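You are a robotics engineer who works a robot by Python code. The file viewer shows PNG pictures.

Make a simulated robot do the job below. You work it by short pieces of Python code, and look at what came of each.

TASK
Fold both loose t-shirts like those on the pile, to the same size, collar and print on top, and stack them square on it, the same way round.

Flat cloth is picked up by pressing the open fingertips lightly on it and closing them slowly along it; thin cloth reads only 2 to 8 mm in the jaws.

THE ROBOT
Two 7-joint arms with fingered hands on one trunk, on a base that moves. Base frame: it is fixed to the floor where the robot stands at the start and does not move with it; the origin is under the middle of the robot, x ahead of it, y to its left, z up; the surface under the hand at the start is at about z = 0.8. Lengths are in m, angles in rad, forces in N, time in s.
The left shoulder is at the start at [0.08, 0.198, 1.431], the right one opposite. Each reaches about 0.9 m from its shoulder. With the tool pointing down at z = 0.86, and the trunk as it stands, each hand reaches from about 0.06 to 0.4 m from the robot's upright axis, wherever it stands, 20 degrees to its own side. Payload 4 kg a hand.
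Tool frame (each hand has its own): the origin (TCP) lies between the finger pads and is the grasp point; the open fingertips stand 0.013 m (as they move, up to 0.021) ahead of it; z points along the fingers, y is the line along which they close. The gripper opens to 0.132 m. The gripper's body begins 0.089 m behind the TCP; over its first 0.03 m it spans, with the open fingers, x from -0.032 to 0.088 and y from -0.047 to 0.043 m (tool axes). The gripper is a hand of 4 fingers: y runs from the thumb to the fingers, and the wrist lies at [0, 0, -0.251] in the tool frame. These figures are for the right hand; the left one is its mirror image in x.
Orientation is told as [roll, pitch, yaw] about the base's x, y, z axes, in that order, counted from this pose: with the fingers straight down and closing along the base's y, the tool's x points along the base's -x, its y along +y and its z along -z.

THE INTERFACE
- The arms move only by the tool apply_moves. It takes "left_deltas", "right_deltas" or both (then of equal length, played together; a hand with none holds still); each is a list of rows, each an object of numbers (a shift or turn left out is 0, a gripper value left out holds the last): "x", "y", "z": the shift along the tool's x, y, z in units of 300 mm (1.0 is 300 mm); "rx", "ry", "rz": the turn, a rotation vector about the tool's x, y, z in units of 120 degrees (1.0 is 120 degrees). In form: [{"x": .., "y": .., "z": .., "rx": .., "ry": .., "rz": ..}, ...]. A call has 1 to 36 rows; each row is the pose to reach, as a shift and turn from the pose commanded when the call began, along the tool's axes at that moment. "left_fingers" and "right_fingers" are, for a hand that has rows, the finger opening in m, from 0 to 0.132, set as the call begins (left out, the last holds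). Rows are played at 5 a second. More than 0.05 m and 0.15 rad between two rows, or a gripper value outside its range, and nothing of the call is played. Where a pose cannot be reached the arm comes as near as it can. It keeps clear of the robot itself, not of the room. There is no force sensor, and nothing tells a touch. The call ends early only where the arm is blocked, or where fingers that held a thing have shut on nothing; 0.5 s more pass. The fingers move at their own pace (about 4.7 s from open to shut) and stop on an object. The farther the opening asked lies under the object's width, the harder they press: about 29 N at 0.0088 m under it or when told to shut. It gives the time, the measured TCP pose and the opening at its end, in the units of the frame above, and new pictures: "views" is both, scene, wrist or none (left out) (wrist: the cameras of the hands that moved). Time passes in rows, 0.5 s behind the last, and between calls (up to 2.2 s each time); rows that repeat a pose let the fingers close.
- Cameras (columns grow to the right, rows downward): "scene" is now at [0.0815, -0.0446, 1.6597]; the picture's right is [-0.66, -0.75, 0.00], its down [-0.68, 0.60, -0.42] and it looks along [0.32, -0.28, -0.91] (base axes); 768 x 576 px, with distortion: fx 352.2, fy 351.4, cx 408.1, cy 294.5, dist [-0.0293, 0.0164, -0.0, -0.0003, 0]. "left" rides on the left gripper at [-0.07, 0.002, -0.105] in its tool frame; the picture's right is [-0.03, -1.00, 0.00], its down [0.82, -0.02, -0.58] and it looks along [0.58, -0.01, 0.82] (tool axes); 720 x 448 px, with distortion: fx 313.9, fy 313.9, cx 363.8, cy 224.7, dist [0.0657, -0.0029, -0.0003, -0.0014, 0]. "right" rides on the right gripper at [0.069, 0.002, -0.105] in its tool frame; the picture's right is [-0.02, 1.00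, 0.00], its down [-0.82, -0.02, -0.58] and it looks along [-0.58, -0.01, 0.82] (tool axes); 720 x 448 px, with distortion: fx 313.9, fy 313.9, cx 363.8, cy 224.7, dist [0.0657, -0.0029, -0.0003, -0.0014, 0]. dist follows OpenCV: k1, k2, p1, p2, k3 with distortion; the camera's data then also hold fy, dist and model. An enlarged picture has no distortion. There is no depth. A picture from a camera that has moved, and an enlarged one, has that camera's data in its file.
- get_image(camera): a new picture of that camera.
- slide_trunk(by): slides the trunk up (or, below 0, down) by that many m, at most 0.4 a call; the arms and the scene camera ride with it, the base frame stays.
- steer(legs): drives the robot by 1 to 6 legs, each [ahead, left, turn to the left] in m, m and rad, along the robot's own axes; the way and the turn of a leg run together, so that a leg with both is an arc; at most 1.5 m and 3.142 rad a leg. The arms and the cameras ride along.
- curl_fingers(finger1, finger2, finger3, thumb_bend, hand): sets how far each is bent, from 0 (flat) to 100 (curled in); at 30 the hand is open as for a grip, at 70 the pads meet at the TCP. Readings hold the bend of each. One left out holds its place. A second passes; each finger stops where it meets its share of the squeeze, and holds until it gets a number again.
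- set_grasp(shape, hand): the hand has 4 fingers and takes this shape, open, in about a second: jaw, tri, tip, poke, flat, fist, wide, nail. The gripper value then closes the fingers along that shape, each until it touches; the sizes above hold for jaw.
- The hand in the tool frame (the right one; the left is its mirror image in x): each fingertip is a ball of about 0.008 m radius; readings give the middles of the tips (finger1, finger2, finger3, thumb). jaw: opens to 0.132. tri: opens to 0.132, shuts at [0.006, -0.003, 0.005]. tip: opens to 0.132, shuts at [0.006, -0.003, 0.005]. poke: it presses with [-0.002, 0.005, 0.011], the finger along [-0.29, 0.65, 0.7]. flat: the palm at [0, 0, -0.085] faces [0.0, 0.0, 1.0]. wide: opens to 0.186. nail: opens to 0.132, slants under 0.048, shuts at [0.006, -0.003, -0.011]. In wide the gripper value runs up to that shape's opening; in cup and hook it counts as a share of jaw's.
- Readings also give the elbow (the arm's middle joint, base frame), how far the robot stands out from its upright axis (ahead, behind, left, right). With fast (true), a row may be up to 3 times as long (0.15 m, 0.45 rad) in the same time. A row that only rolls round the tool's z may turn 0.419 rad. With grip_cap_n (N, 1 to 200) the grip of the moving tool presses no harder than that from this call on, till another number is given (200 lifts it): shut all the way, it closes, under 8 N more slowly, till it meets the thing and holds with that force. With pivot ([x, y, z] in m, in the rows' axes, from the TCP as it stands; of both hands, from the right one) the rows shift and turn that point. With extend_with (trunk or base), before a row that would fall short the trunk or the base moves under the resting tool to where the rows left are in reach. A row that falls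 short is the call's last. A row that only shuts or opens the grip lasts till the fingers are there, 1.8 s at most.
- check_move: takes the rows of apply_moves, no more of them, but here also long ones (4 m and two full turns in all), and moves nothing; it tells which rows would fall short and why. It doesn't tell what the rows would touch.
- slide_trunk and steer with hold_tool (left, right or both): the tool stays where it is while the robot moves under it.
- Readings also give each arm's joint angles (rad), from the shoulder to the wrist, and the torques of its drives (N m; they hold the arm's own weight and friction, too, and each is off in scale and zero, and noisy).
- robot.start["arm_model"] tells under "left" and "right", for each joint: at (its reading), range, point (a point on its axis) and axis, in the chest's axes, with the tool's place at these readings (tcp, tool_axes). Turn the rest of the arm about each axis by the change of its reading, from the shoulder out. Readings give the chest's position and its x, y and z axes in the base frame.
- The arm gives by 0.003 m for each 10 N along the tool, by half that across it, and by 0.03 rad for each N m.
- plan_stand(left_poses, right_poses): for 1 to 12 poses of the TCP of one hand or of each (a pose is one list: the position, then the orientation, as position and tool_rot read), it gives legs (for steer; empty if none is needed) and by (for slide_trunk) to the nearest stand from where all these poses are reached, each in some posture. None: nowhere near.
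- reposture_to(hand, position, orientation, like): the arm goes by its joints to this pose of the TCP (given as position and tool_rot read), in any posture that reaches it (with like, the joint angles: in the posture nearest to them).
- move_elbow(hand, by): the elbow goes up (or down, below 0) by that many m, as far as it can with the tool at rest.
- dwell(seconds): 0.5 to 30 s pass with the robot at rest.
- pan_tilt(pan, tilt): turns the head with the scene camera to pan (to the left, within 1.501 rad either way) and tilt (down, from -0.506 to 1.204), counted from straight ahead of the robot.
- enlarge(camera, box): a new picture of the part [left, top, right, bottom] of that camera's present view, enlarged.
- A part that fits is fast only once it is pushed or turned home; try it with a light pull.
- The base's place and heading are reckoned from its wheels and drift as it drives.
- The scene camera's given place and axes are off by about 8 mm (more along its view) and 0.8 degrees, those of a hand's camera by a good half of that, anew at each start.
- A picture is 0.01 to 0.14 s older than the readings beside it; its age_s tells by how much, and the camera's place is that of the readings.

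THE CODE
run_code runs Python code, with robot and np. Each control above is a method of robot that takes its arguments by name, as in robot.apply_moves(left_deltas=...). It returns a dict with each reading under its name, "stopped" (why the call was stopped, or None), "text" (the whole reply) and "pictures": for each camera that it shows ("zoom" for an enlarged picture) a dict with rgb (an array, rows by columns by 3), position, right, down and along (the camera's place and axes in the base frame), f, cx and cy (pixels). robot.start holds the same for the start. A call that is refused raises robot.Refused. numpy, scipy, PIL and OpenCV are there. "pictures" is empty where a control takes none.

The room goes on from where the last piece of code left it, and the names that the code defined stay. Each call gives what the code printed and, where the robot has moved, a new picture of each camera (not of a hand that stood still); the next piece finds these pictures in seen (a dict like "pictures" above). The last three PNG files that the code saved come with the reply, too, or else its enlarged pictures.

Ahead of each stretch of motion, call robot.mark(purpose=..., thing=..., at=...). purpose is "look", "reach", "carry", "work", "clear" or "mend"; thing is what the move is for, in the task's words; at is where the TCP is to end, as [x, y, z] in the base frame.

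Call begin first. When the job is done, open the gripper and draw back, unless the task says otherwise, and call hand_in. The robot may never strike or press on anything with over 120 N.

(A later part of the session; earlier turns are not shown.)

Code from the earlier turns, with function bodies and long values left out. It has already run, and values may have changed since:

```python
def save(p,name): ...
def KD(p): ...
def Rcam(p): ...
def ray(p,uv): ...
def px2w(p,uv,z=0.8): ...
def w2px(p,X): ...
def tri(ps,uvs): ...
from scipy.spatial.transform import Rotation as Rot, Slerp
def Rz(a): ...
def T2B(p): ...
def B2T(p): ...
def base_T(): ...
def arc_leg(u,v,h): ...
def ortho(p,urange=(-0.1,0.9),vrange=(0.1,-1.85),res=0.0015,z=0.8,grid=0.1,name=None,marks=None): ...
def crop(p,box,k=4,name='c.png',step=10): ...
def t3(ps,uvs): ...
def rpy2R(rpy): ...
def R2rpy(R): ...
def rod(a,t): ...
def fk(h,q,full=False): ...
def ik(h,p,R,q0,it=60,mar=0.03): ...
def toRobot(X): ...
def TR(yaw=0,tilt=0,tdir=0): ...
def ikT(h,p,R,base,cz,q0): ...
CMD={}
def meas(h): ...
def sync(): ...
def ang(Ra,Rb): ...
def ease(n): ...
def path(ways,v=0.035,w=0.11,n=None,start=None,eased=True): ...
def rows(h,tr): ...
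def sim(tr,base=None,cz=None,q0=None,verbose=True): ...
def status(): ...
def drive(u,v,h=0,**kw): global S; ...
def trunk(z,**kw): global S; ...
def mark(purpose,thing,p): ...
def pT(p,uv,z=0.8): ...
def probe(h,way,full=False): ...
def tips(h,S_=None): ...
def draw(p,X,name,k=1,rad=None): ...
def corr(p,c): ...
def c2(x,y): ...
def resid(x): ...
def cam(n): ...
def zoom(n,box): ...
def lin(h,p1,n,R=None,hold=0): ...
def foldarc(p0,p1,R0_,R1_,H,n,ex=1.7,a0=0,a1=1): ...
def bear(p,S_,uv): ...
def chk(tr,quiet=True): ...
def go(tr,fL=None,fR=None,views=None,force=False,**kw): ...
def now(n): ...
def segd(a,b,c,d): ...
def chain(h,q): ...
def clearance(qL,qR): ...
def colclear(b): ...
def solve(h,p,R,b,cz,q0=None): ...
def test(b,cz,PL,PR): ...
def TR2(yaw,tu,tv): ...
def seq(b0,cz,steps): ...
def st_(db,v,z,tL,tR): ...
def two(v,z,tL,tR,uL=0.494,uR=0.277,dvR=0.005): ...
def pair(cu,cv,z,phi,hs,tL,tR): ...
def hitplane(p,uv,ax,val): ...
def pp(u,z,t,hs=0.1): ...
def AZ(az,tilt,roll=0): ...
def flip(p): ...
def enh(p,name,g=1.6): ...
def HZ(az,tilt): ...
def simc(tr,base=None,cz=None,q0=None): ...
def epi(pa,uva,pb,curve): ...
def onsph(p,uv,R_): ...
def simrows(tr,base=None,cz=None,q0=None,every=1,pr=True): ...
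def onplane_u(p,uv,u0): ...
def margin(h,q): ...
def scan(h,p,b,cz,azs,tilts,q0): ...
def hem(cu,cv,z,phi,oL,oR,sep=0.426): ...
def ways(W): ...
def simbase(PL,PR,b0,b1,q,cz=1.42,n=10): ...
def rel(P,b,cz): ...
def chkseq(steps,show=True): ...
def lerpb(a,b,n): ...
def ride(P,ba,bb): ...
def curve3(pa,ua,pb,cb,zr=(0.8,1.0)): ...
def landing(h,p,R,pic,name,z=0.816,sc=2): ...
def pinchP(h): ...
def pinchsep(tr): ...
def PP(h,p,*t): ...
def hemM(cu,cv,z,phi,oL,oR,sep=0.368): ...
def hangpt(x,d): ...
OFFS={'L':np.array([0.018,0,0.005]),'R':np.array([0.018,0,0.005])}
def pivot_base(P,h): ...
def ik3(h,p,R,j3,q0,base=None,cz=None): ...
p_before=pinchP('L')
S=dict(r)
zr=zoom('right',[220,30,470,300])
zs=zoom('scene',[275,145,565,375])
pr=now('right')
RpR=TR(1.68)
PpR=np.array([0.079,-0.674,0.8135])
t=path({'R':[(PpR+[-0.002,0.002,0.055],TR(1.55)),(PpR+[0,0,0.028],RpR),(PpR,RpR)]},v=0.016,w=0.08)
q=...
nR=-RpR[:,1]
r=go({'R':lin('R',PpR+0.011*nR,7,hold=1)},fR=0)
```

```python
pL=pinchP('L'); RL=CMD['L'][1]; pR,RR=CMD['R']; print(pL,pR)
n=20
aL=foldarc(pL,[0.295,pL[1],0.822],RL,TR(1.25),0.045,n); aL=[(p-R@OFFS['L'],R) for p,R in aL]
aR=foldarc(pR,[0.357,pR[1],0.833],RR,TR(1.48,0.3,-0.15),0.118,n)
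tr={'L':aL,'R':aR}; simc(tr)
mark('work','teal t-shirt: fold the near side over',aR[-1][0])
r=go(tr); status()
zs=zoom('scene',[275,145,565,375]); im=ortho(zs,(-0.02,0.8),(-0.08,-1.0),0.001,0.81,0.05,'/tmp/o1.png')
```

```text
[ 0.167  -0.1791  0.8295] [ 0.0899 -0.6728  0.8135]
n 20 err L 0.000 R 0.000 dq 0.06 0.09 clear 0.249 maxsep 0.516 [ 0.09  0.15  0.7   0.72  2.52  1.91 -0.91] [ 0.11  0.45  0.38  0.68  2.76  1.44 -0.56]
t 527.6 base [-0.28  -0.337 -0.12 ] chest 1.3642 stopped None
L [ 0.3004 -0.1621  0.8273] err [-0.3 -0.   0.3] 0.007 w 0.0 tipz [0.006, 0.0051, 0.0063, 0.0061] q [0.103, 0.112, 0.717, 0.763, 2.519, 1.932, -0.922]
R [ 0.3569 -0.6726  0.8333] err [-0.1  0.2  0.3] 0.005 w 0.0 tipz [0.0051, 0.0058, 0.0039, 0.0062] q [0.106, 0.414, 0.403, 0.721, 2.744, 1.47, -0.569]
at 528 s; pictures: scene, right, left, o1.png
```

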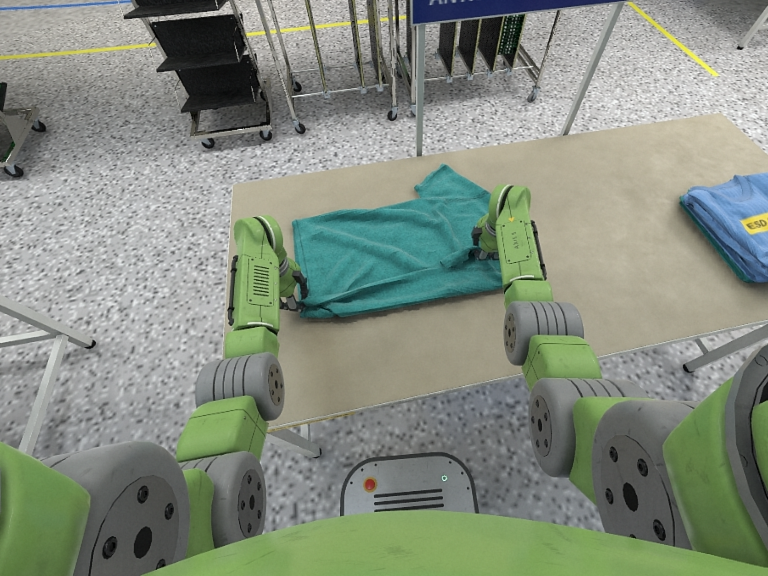

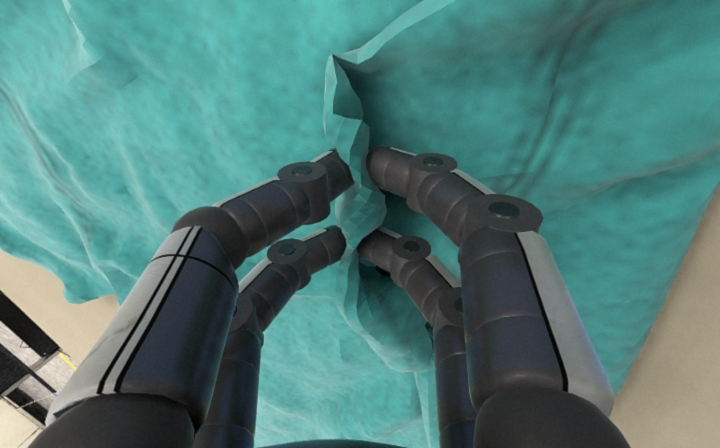

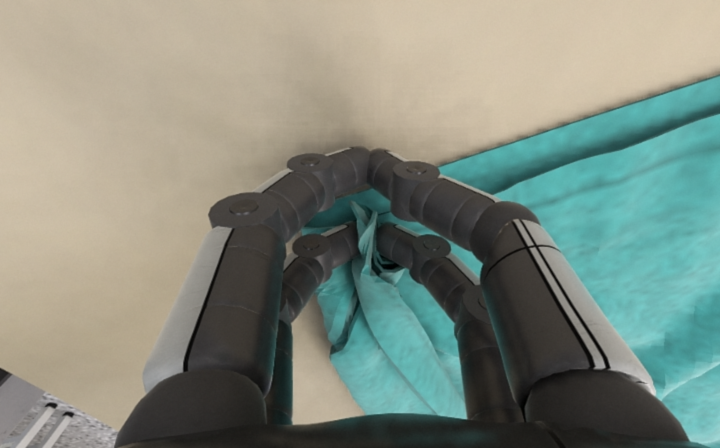

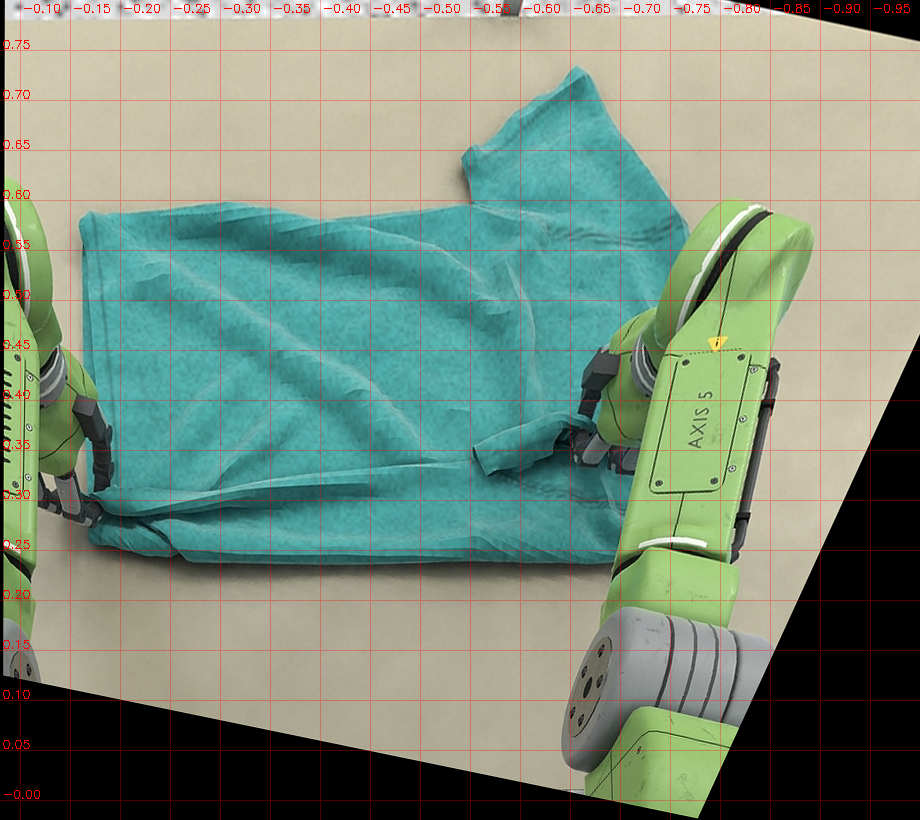

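```python
pr=now('right'); pl=now('left')
for uv in [(719,192),(700,228),(680,265),(650,328),(618,398)]: print('R',uv,[np.ravel(pT(pr,uv,z))[:2].round(3).tolist() for z in (0.805,0.812,0.82)])
for uv in [(316,295),(330,355),(345,390),(355,412)]: print('L',uv,[np.ravel(pT(pl,uv,z))[:2].round(3).tolist() for z in (0.805,0.812,0.82)])
ortho(pr,(0.15,0.6),(-0.4,-0.85),0.0007,0.812,0.05,'/tmp/o2.png');
```

```text
R (719, 192) [[0.233, -0.673], [0.237, -0.677], [0.242, -0.681]]
R (700, 228) [[0.232, -0.658], [0.236, -0.663], [0.241, -0.667]]
R (680, 265) [[0.232, -0.641], [0.236, -0.646], [0.241, -0.652]]
R (650, 328) [[0.23, -0.603], [0.234, -0.61], [0.239, -0.619]]
R (618, 398) [[0.228, -0.547], [0.232, -0.557], [0.237, -0.568]]
L (316, 295) [[0.248, -0.223], [0.252, -0.216], [0.256, -0.208]]
L (330, 355) [[0.234, -0.283], [0.239, -0.273], [0.244, -0.261]]
L (345, 390) [[0.229, -0.331], [0.234, -0.318], [0.239, -0.303]]
L (355, 412) [[0.225, -0.367], [0.23, -0.352], [0.236, -0.335]]
at 530 s; pictures: o2.png
```

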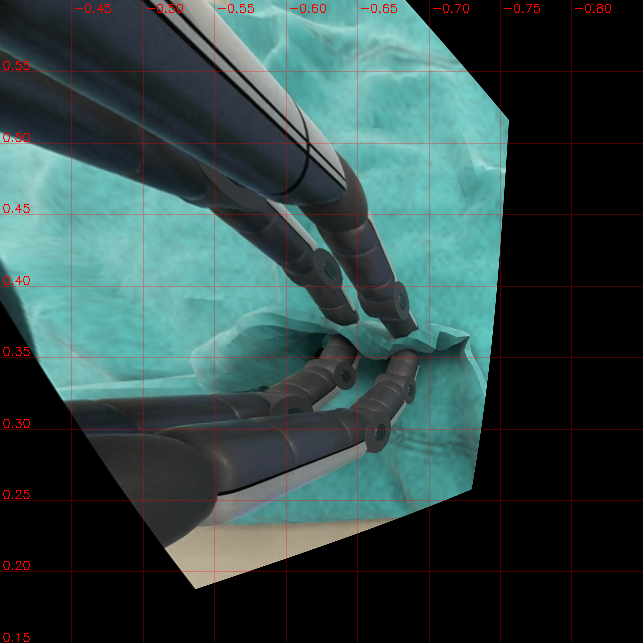

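```python
pL,RL=CMD['L']; pR,RR=CMD['R']
pL1=pL+[0.010,0,-0.002]; pR1=np.array([0.376,pR[1],0.829])
r=go({'L':lin('L',pL1,3),'R':lin('R',pR1,3)})
mark('clear','teal t-shirt',[0.39,-0.67,0.9])
pL2=pL1+[0.013,0,0.002]; pR2=pR1+[0.016,0,0.004]
tL=lin('L',pL2,4)+[(pL2+[0.001,0.002*k,z],RL) for k,z in enumerate((0.01,0.028,0.05,0.075))]
tR=lin('R',pR2,4)+[(pR2+[-0.15*z,0,z],RR) for z in (0.01,0.028,0.05,0.075)]
r=go({'L':tL,'R':tR},fL=0.03,fR=0.038); status()
zs=zoom('scene',[275,145,565,375]); im=ortho(zs,(-0.02,0.8),(-0.08,-1.0),0.001,0.81,0.05,'/tmp/o1.png')
```

```text
t 536.7 base [-0.28  -0.337 -0.12 ] chest 1.3642 stopped None
L [ 0.3245 -0.1557  0.9017] err [-0.1  0.3 -0.3] 0.005 w 0.03 tipz [0.0059, 0.0051, 0.0049, 0.0045] q [0.117, 0.166, 0.852, 0.716, 2.402, 2.147, -1.061]
R [ 0.3803 -0.6718  0.9079] err [-0.4  1.  -0.1] 0.003 w 0.0388 tipz [0.005, 0.0045, 0.0052, 0.0048] q [0.096, 0.459, 0.511, 0.723, 2.658, 1.669, -0.632]
at 537 s; pictures: scene, right, left, o1.png
```

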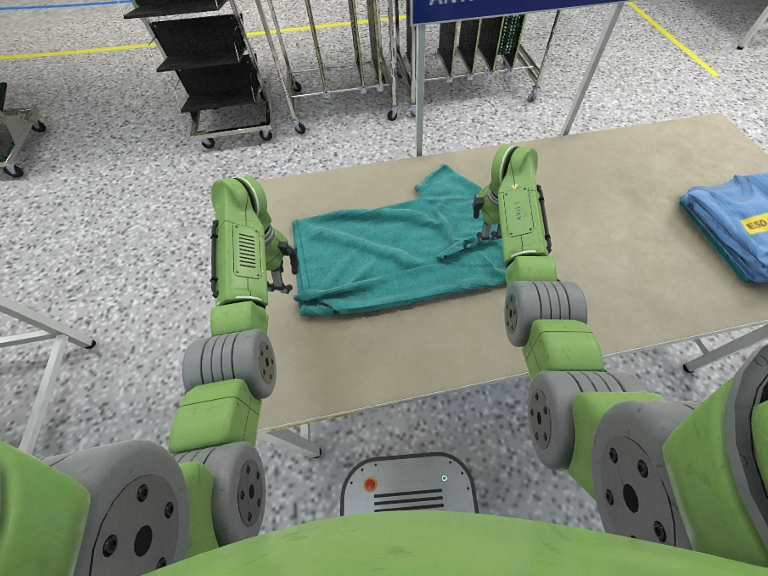

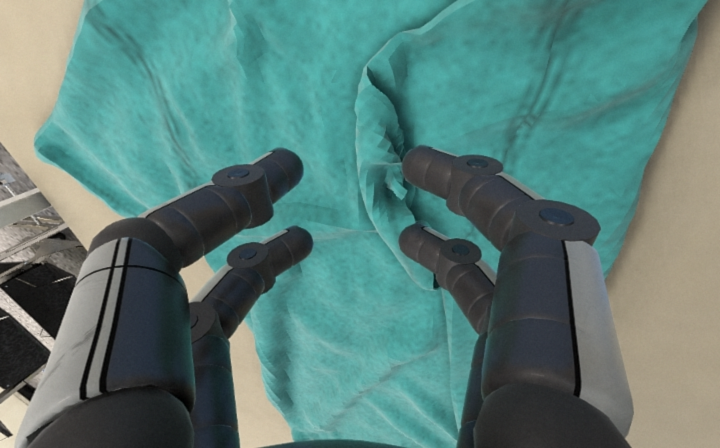

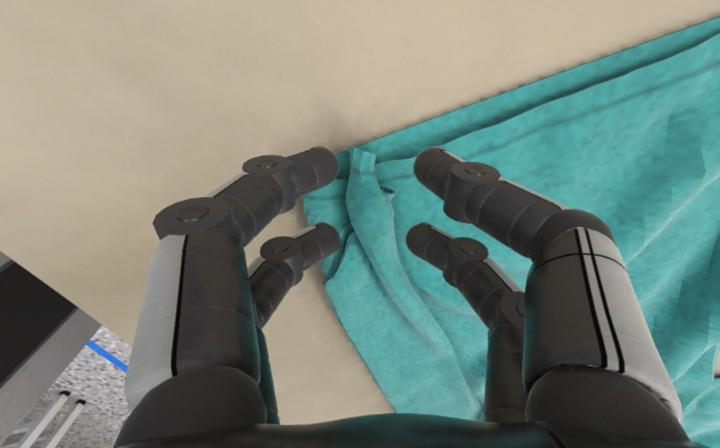

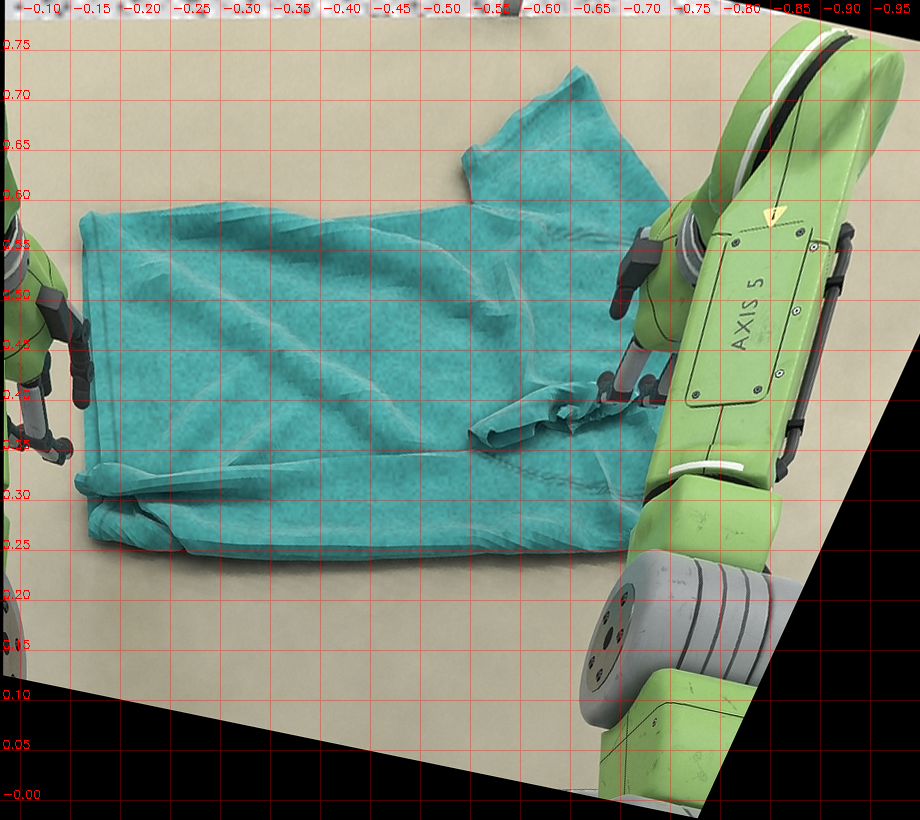

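```python
zr=zoom('right',[300,20,520,300]); enh(zr,'/tmp/z1.png')
zs=zoom('scene',[425,220,515,280]); enh(zs,'/tmp/z2.png')
```

```text
at 537 s; pictures: z1.png, z2.png
```

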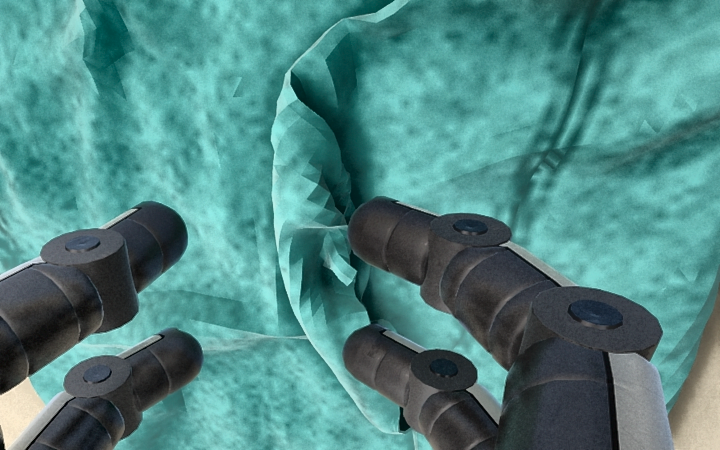

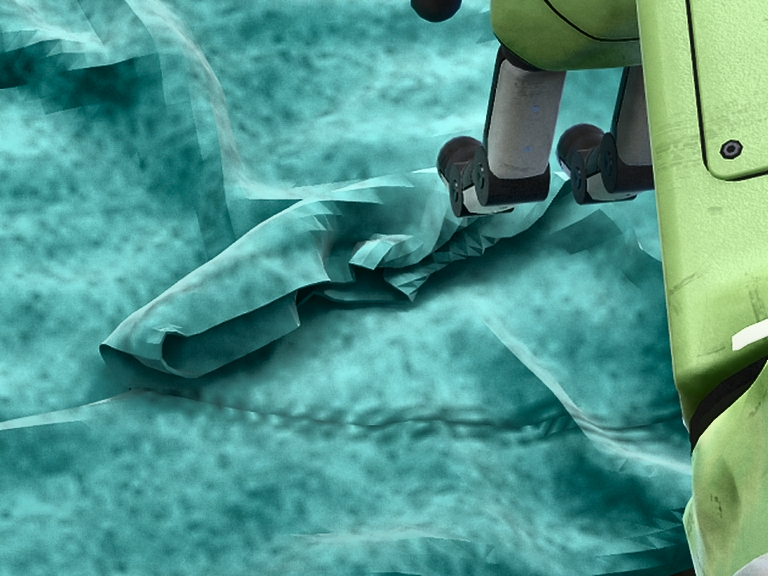

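```python
for a,b in [((412,300),(347,284)),((412,300),(352,212)),((352,265),(347,284)),((375,267),(347,284)),((105,347),(395,432)),((298,325),(367,320)),((330,280),(367,320)),((565,178),(290,72))]:
    print(a,b,t3([zs,zr],[a,b]))
print('free edge'); curve3(zs,[(430,275),(460,258),(500,238),(540,215)],zr,[(290,75),(305,105),(335,140),(350,185),(352,212)],(0.8,0.87))
print('outer fold'); curve3(zs,[(200,262),(260,222),(310,195),(400,175)],zr,[(275,140),(275,230),(290,305),(320,350),(360,405),(395,432)],(0.8,0.87));
```

```text
(412, 300) (347, 284) (array([ 0.3674, -0.6429,  0.8277]), [[-20.3, -29.9], [25.7, -15.1]])
(412, 300) (352, 212) (array([ 0.3789, -0.6562,  0.7965]), [[-5.5, -6.4], [5.5, -4.0]])
(352, 265) (347, 284) (array([ 0.3782, -0.6329,  0.8212]), [[-2.5, -3.6], [3.1, -1.9]])
(375, 267) (347, 284) (array([ 0.3748, -0.6374,  0.8265]), [[-6.8, -9.8], [8.3, -5.1]])
(105, 347) (395, 432) (array([ 0.36  , -0.5475,  0.8207]), [[2.5, 4.0], [-2.4, 1.4]])
(298, 325) (367, 320) (array([ 0.3689, -0.6114,  0.8114]), [[-8.3, -12.0], [9.2, -5.4]])
(330, 280) (367, 320) (array([ 0.3682, -0.6212,  0.8298]), [[-3.1, -4.5], [3.9, -2.3]])
(565, 178) (290, 72) (array([ 0.398 , -0.7139,  0.818 ]), [[2.2, 2.1], [-1.9, 1.9]])
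free edge
(430, 275) [ 0.38  -0.664  0.803] res 0.3
(460, 258) [ 0.379 -0.672  0.812] res 0.2
(500, 238) [ 0.382 -0.687  0.814] res 0.2
(540, 215) [ 0.399 -0.708  0.8  ] res 6.8
outer fold
(200, 262) [ 0.387 -0.585  0.822] res 0.1
(260, 222) [ 0.392 -0.606  0.831] res 0.1
(310, 195) [ 0.407 -0.628  0.821] res 0.1
(400, 175) [ 0.408 -0.659  0.822] res 0.1
at 537 s; pictures: none, as the robot has not moved
```

```python
b0=tuple(base_T()); cz0=S['chest position'][2]; bF=(0.0,-0.45,0.0); cz=1.235
hov=(([0.575,-0.175,0.885],TR(1.57,0.0,0)),([0.675,-0.655,0.895],TR(2.2,0.08,0)))
pin=(([0.578,-0.197,0.8135],TR(1.57)),([0.692,-0.627,0.8135],TR(2.23)))
mid=(([0.515,-0.197,0.865],TR(1.57,0.05,0)),([0.52,-0.627,0.95],TR(1.57,0.2,0)))
mid2=(([0.48,-0.197,0.85],TR(1.57,0.0,0)),([0.41,-0.627,0.915],TR(1.2,0.2,0)))
end=(([0.46,-0.197,0.825],TR(1.57,0.0,0)),([0.35,-0.627,0.84],TR(0.95,0.05,0)))
chkseq([(bF,cz,x) for x in (hov,pin,mid,mid2,end)])
```

```text
every row is in reach
1 [ 0.   -0.45  0.  ] v -0.17 z 0.89 e 0.000 0.000 clr 0.275 mar 0.35 0.42 Rwrist [ 0.65 -0.2  -0.09] [ 0.2  0.2  1.1  0.6  2.1  2.5 -1.1] [ 0.   0.6  0.7  0.5  2.4  2.2 -1.4]
2 [ 0.   -0.45  0.  ] v -0.20 z 0.81 e 0.000 0.000 clr 0.275 mar 0.55 0.29 Rwrist [ 0.69 -0.18 -0.17] [ 0.1  0.2  0.9  0.8  2.3  2.3 -1. ] [-0.   1.   0.2  0.3  2.6  1.8 -1.2]
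3 [ 0.   -0.45  0.  ] v -0.20 z 0.86 e 0.000 0.000 clr 0.272 mar 0.31 0.16 Rwrist [ 0.47 -0.18 -0.04] [ 0.1 -0.2  1.2  0.9  2.1  2.5 -1.1] [-0.  -0.3  1.5  1.   2.   2.6 -1. ]
4 [ 0.   -0.45  0.  ] v -0.20 z 0.85 e 0.000 0.000 clr 0.272 mar 0.27 0.18 Rwrist [ 0.36 -0.18 -0.07] [ 0.1 -0.3  1.3  1.   2.1  2.6 -1.2] [-0.1 -0.8  1.5  1.5  2.   2.7 -0.7]
5 [ 0.   -0.45  0.  ] v -0.20 z 0.82 e 0.000 0.000 clr 0.273 mar 0.34 0.19 Rwrist [ 0.34 -0.18 -0.14] [ 0.1 -0.4  1.3  1.1  2.1  2.5 -1.1] [-0.1 -0.8  1.2  1.7  2.   2.7 -0.4]
at 537 s; pictures: scene
```

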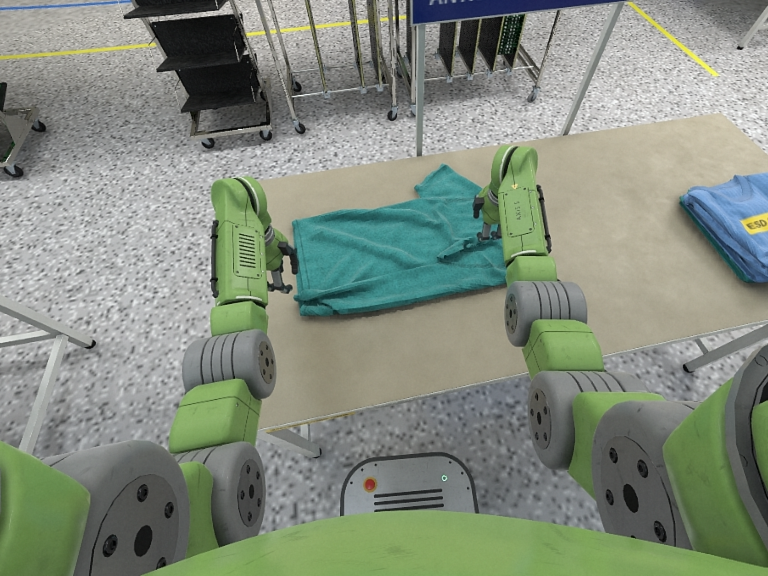

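```python
bF=(0.0,-0.47,0.0)
pre=[ride((np.array(h[0])+[0,0,cz0-cz],h[1]),bF,b0) for h in hov]; print([p[0].round(3) for p in pre])
tr=path({'L':[pre[0]],'R':[pre[1]]},v=0.035,w=0.13); simc(tr)
mark('reach','teal t-shirt: far sleeve and far hem corner, for the second side fold',[0.692,-0.627,0.8135])
r=go(tr,fL=0.036,fR=0.038)
r=drive(*bF)
r=trunk(cz); status()
```

```text
[array([ 0.326, -0.113,  1.014]), array([ 0.367, -0.601,  1.024])]
n 6 err L 0.000 R 0.000 dq 0.07 0.15 clear 0.275 maxsep 0.516 [ 0.19  0.21  1.11  0.6   2.17  2.49 -1.17] [-0.02  0.64  0.73  0.45  2.38  2.17 -1.37]
t 543.8 base [ 0.006 -0.474 -0.014] chest 1.237 stopped None
L [ 0.5817 -0.1846  0.8775] err [0. 0. 0.] 0.000 w 0.0358 tipz [0.0045, 0.0053, 0.0051, 0.0046] q [0.201, 0.173, 1.112, 0.639, 2.169, 2.48, -1.169]
R [ 0.6767 -0.6647  0.8883] err [0. 0. 0.] 0.000 w 0.0388 tipz [0.005, 0.0045, 0.0052, 0.0046] q [-0.026, 0.592, 0.749, 0.499, 2.375, 2.187, -1.374]
at 544 s; pictures: scene, right, left
```

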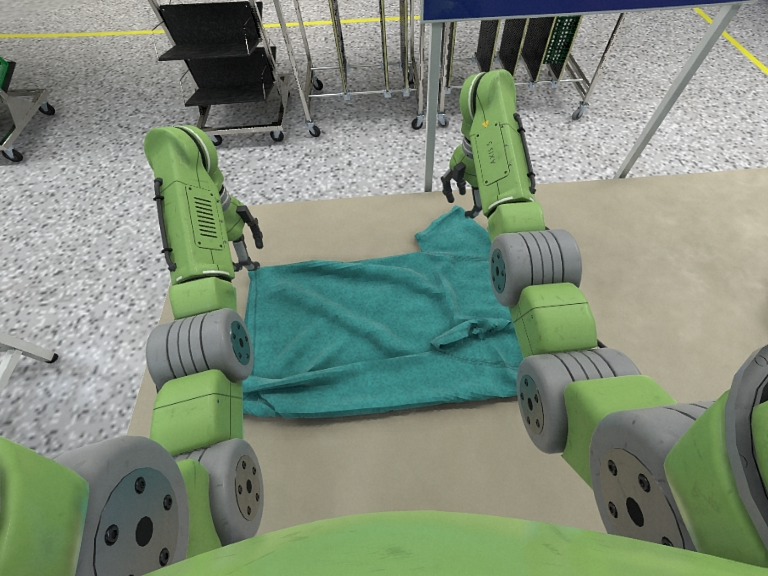

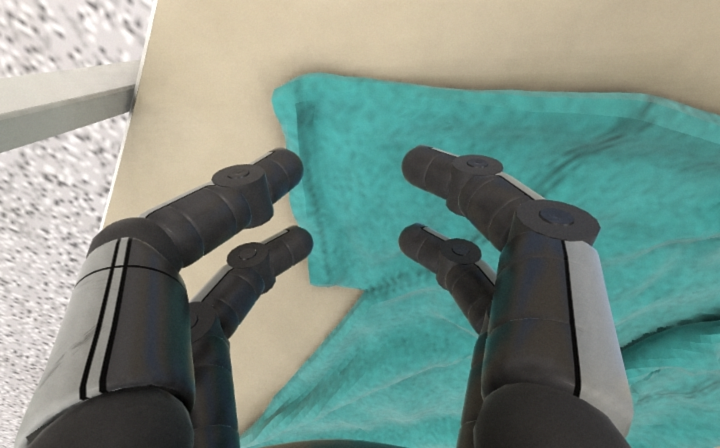

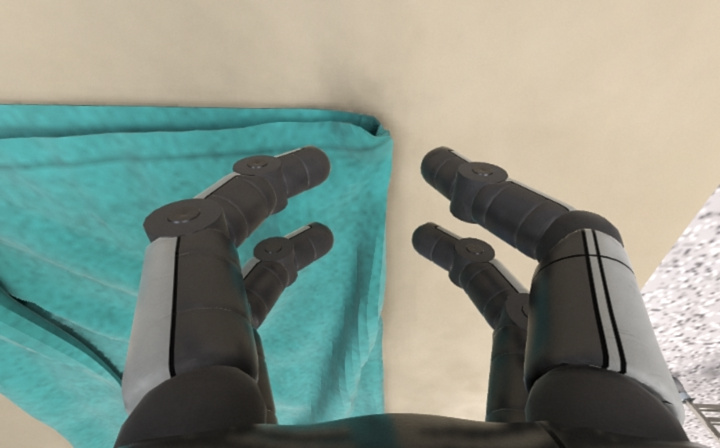

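```python
pr=now('right'); pl=now('left')
for uv in [(273,95),(283,130),(292,200),(305,255),(310,284),(362,290)]: print('R',uv,[np.ravel(pT(pr,uv,z))[:2].round(3).tolist() for z in (0.803,0.812)])
for uv in [(391,135),(390,180),(386,220),(386,280),(382,330),(300,108),(100,105)]: print('L',uv,[np.ravel(pT(pl,uv,z))[:2].round(3).tolist() for z in (0.803,0.812)])
zs=zoom('scene',[220,180,560,435]); im=ortho(zs,(0.1,0.8),(-0.08,-1.0),0.001,0.81,0.05,'/tmp/o1.png')
RpL=TR(1.55); PpL=np.array([0.579,-0.205,0.8132]); RpR=TR(2.22); PpR=np.array([0.694,-0.63,0.8132])
landing('L',PpL,RpL,zoom('left',[250,80,500,300]),'/tmp/l.png',z=0.805,sc=1); landing('R',PpR,RpR,zoom('right',[210,60,470,300]),'/tmp/r.png',z=0.805,sc=1);
```

```text
R (273, 95) [[0.739, -0.657], [0.737, -0.66]]
R (283, 130) [[0.725, -0.642], [0.724, -0.645]]
R (292, 200) [[0.697, -0.6], [0.698, -0.606]]
R (305, 255) [[0.665, -0.561], [0.667, -0.569]]
R (310, 284) [[0.647, -0.536], [0.649, -0.545]]
R (362, 290) [[0.608, -0.558], [0.612, -0.566]]
L (391, 135) [[0.594, -0.179], [0.593, -0.175]]
L (390, 180) [[0.595, -0.208], [0.594, -0.203]]
L (386, 220) [[0.593, -0.239], [0.593, -0.233]]
L (386, 280) [[0.596, -0.298], [0.595, -0.289]]
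L (382, 330) [[0.595, -0.362], [0.594, -0.35]]
L (300, 108) [[0.542, -0.164], [0.544, -0.161]]
L (100, 105) [[0.436, -0.165], [0.443, -0.162]]
at 544 s; pictures: o1.png, l.png, r.png
```

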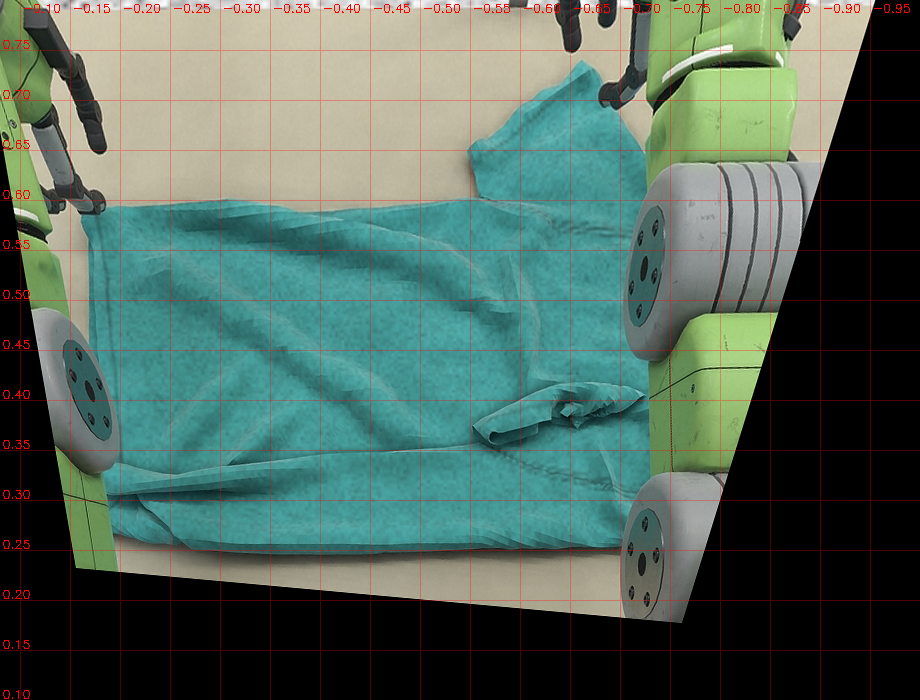

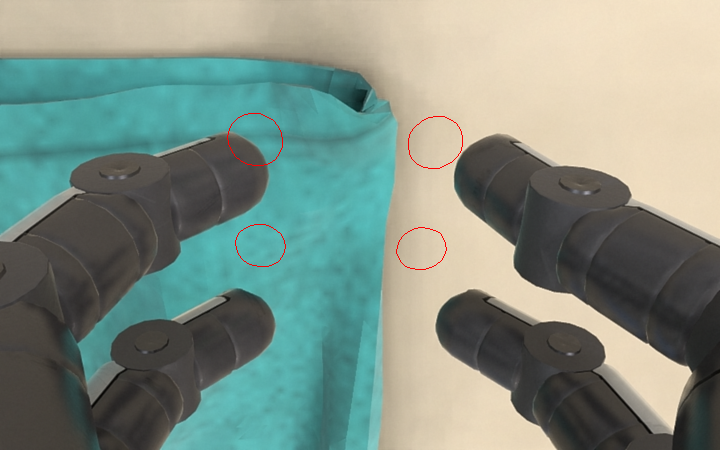

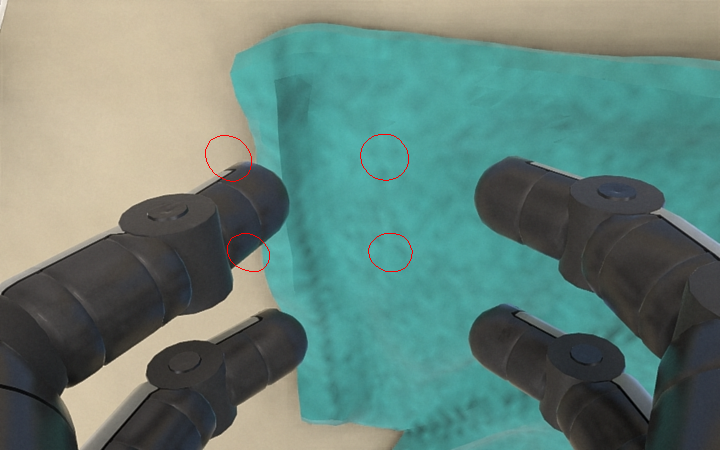

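```python
nR=RpR[:,1]; nL=RpL[:,1]
PpR=np.array([0.694,-0.63,0.8132])-0.003*nR; PpL=np.array([0.579,-0.206,0.8132])
tr=path({'L':[(PpL+[0,0,0.028],RpL),(PpL,RpL)],'R':[(PpR+[0,0,0.028],RpR),(PpR,RpR)]},v=0.017,w=0.08); simc(tr)
r=go(tr); status()
r=go({'L':lin('L',PpL+0.011*nL,7,hold=1),'R':lin('R',PpR+0.012*nR,7,hold=1)},fL=0,fR=0); status()
enh(zoom('left',[260,70,480,290]),'/tmp/z1.png'); enh(zoom('right',[250,70,470,290]),'/tmp/z2.png')
```

```text
n 6 err L 0.000 R 0.000 dq 0.05 0.14 clear 0.274 maxsep 0.475 [ 0.16  0.16  0.92  0.74  2.3   2.29 -1.  ] [-0.08  1.06  0.11  0.32  2.58  1.81 -1.14]
t 545.6 base [ 0.006 -0.474 -0.014] chest 1.2372 stopped None
L [ 0.5787 -0.2066  0.8158] err [-0.3 -0.6  2.6] 0.004 w 0.0358 tipz [0.0045, 0.0055, 0.0051, 0.0046] q [0.157, 0.145, 0.939, 0.749, 2.293, 2.307, -1.012]
R [ 0.6971 -0.6283  0.8157] err [ 0.7 -0.1  2.5] 0.007 w 0.0388 tipz [0.0053, 0.0045, 0.0052, 0.0046] q [-0.087, 0.974, 0.213, 0.354, 2.548, 1.859, -1.159]
t 547.7 base [ 0.006 -0.474 -0.014] chest 1.237 stopped None
L [ 0.5696 -0.2061  0.817 ] err [ 1.6 -0.3  3.8] 0.008 w 0.0 tipz [0.0059, 0.0066, 0.0066, 0.0051] q [0.162, 0.096, 0.976, 0.775, 2.281, 2.327, -1.028]
R [ 0.688  -0.6351  0.8165] err [1.2 0.4 3.3] 0.003 w 0.0 tipz [0.006, 0.0054, 0.0081, 0.006] q [-0.077, 0.873, 0.321, 0.391, 2.515, 1.925, -1.204]
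at 548 s; pictures: scene, right, left, z1.png, z2.png
```

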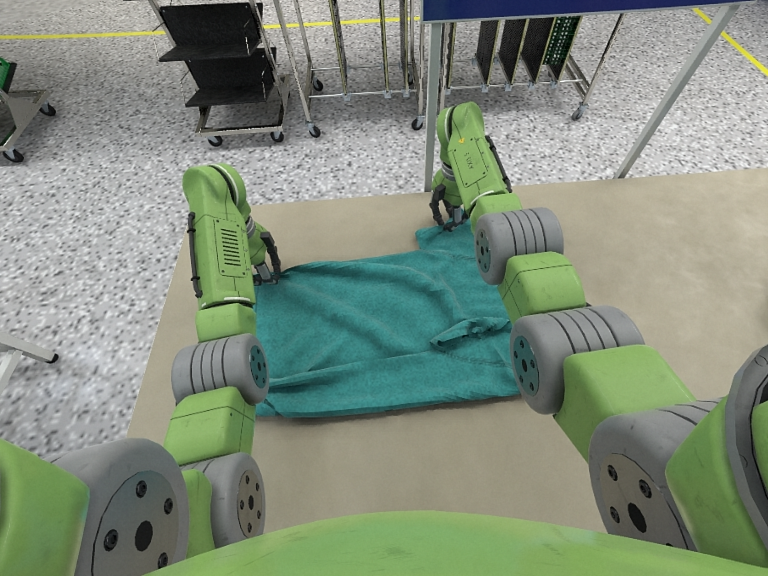

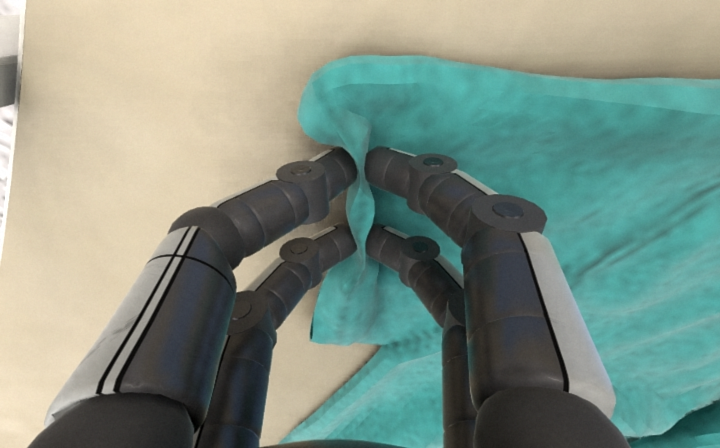

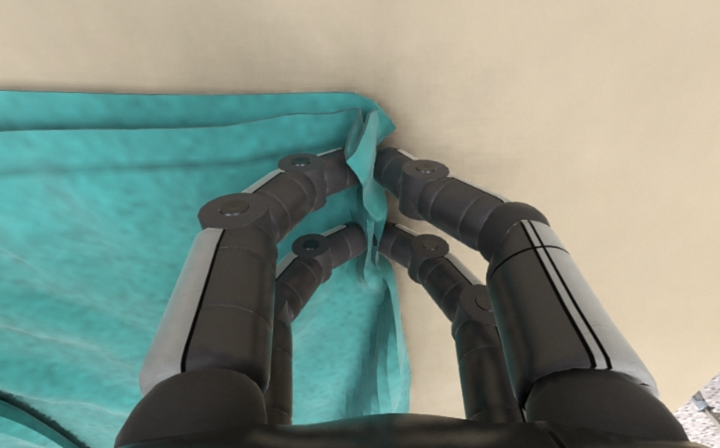

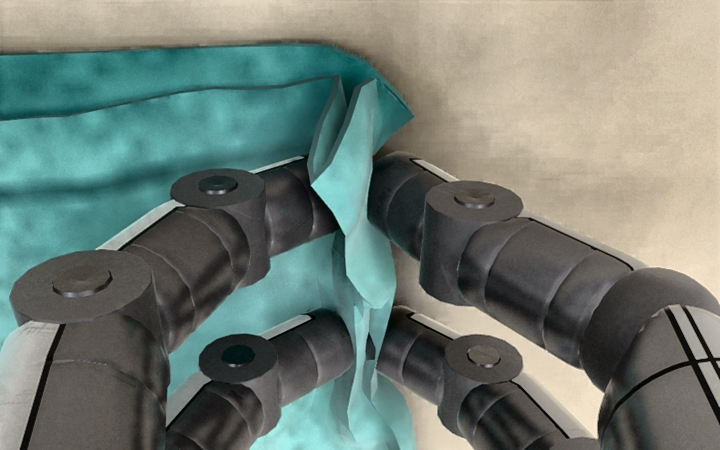

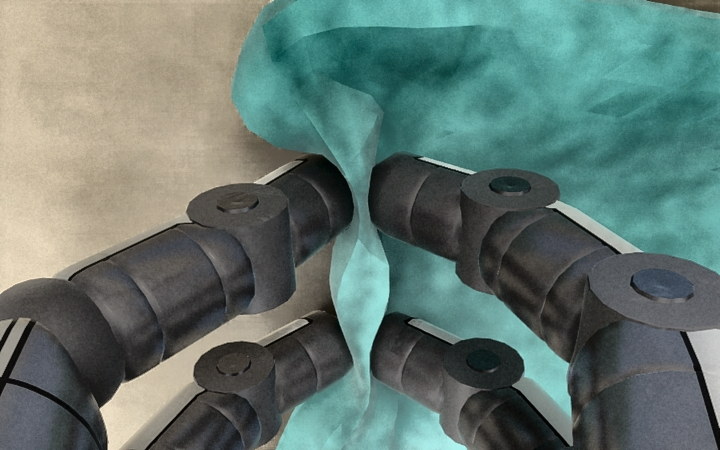

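```python
pL,RL=CMD['L']; pR,RR=CMD['R']; n=21
aL=foldarc(pL,[0.465,pL[1],0.826],RL,TR(1.57),0.047,n)
aR=foldarc(pR,[0.382,pR[1],0.848],RR,TR(0.98,0.06,0),0.115,n)
for i in range(n):
    s=np.sin(np.pi*min(1,(i+1)/n))**1.0
    aR[i]=(aR[i][0],Rot.from_rotvec(np.array([0,-1,0])*0.2*s).as_matrix()@aR[i][1])
tr={'L':aL,'R':aR}; simc(tr)
q=np.array(S['right_joint angles'])
for P in aR[::4]: q,e=ikT('right',*P,base_T(),S['chest position'][2],q); print(chain('R',q)[1].round(3),P[1][:,2].round(2),end=' ')
mark('work','teal t-shirt: fold the far side over',aR[-1][0])
r=go(tr); status()
zs=zoom('scene',[220,180,560,435]); im=ortho(zs,(0.1,0.8),(-0.08,-1.0),0.001,0.812,0.05,'/tmp/o1.png')
```

```text
n 21 err L 0.000 R 0.000 dq 0.05 0.13 clear 0.270 maxsep 0.446 [ 0.2  -0.41  1.3   1.03  2.16  2.49 -1.16] [-0.14 -0.68  1.18  1.6   1.92  2.77 -0.5 ]
[ 0.199 -0.187 -0.116] [ 0.03  0.   -1.  ] [ 0.143 -0.191 -0.154] [ 0.14  0.   -0.99] [ 0.073 -0.197 -0.167] [ 0.22  0.01 -0.98] [-0.004 -0.206 -0.146] [ 0.23  0.01 -0.97] [-0.031 -0.211 -0.126] [ 0.17  0.   -0.99] [-0.029 -0.211 -0.128] [ 0.06 -0.   -1.  ] t 552.8 base [ 0.006 -0.474 -0.014] chest 1.237 stopped None
L [ 0.4646 -0.2066  0.826 ] err [-0.4 -0.9  0. ] 0.005 w 0.0 tipz [0.0059, 0.0066, 0.0063, 0.0051] q [0.201, -0.419, 1.307, 1.037, 2.154, 2.499, -1.176]
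R [ 0.3814 -0.6358  0.8473] err [-0.6 -0.4 -0.7] 0.003 w 0.0 tipz [0.0053, 0.0048, 0.0056, 0.0053] q [-0.145, -0.686, 1.162, 1.628, 1.901, 2.794, -0.515]
at 553 s; pictures: scene, right, left, o1.png
```

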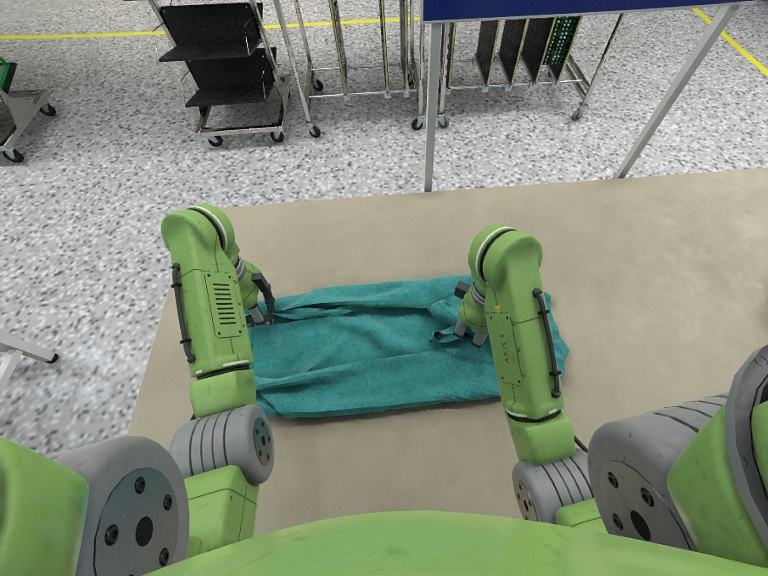

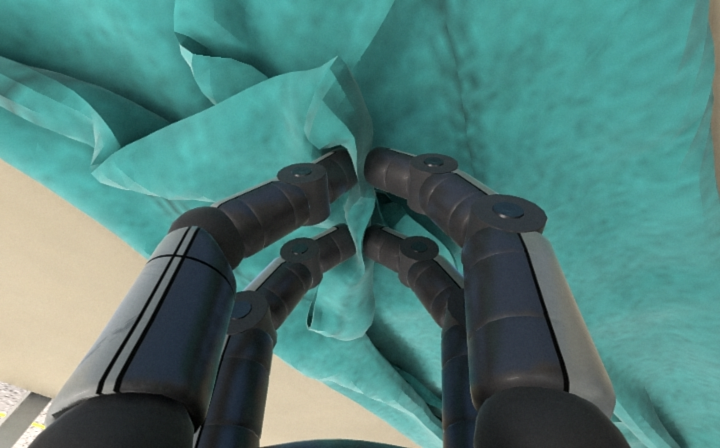

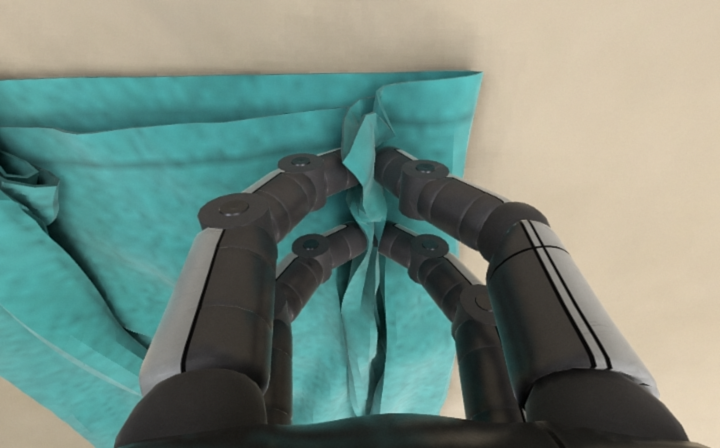

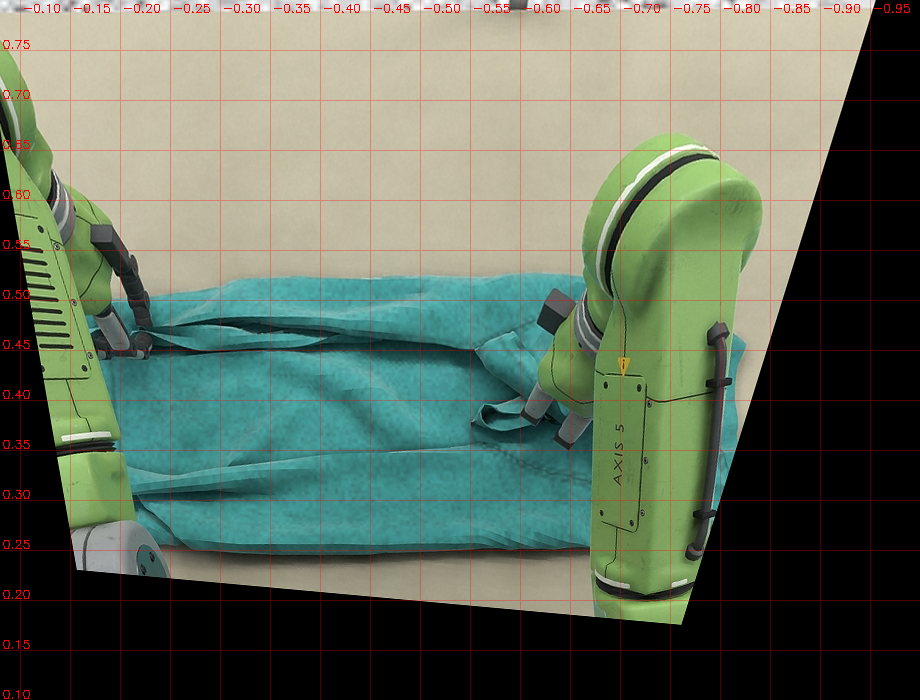

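```python
pr=now('right')
for uv in [(714,10),(712,100),(716,200),(10,165),(90,217),(150,255)]: print('R',uv,[np.ravel(pT(pr,uv,z))[:2].round(3).tolist() for z in (0.805,0.812,0.82)])
pL,RL=CMD['L']; pR,RR=CMD['R']
pL1=pL+[-0.005,0,-0.002]; pR1=np.array([0.366,pR[1],0.842])
pL2=pL1+[-0.015,0,0.002]; pR2=pR1+0.016*np.array([RR[0,1],RR[1,1],0])+[0,0,0.003]; print(RR[:,1],pR2)
tL=lin('L',pL1,2); tR=lin('R',pR1,2)
r=go({'L':tL,'R':tR})
mark('clear','teal t-shirt',[0.36,-0.63,0.91])
tL=lin('L',pL2,4)+[(pL2+[0,0,z],RL) for z in (0.01,0.028,0.05,0.07)]
tR=lin('R',pR2,4)+[(pR2+[0.1*z,0,z],Rot.from_rotvec([0,-2.0*z,0]).as_matrix()@RR) for z in (0.01,0.028,0.048,0.065)]
r=go({'L':tL,'R':tR},fL=0.036,fR=0.038); status()
zs=zoom('scene',[220,180,600,460]); im=ortho(zs,(0.1,0.8),(-0.08,-1.0),0.001,0.812,0.05,'/tmp/o1.png')
```

```text
R (714, 10) [[0.242, -0.615], [0.246, -0.618], [0.251, -0.622]]
R (712, 100) [[0.244, -0.579], [0.248, -0.584], [0.253, -0.59]]
R (716, 200) [[0.245, -0.521], [0.249, -0.53], [0.254, -0.539]]
R (10, 165) [[0.533, -0.735], [0.524, -0.733], [0.513, -0.73]]
R (90, 217) [[0.534, -0.696], [0.524, -0.695], [0.513, -0.695]]
R (150, 255) [[0.533, -0.659], [0.523, -0.66], [0.512, -0.662]]
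[-0.829   0.557  -0.0498] [ 0.3527 -0.6265  0.845 ]
t 556.5 base [ 0.006 -0.474 -0.014] chest 1.2395 stopped None
L [ 0.4447 -0.2063  0.8956] err [-0.3 -0.5 -0.4] 0.006 w 0.0358 tipz [0.005, 0.0056, 0.0063, 0.005] q [0.211, -0.555, 1.6, 0.988, 1.927, 2.77, -1.414]
R [ 0.3593 -0.6264  0.9092] err [ 0.   0.1 -0.8] 0.004 w 0.0392 tipz [0.0049, 0.0043, 0.0049, 0.0054] q [-0.222, -0.906, 1.33, 1.808, 1.85, 2.806, -0.469]
at 557 s; pictures: scene, right, left, o1.png
```

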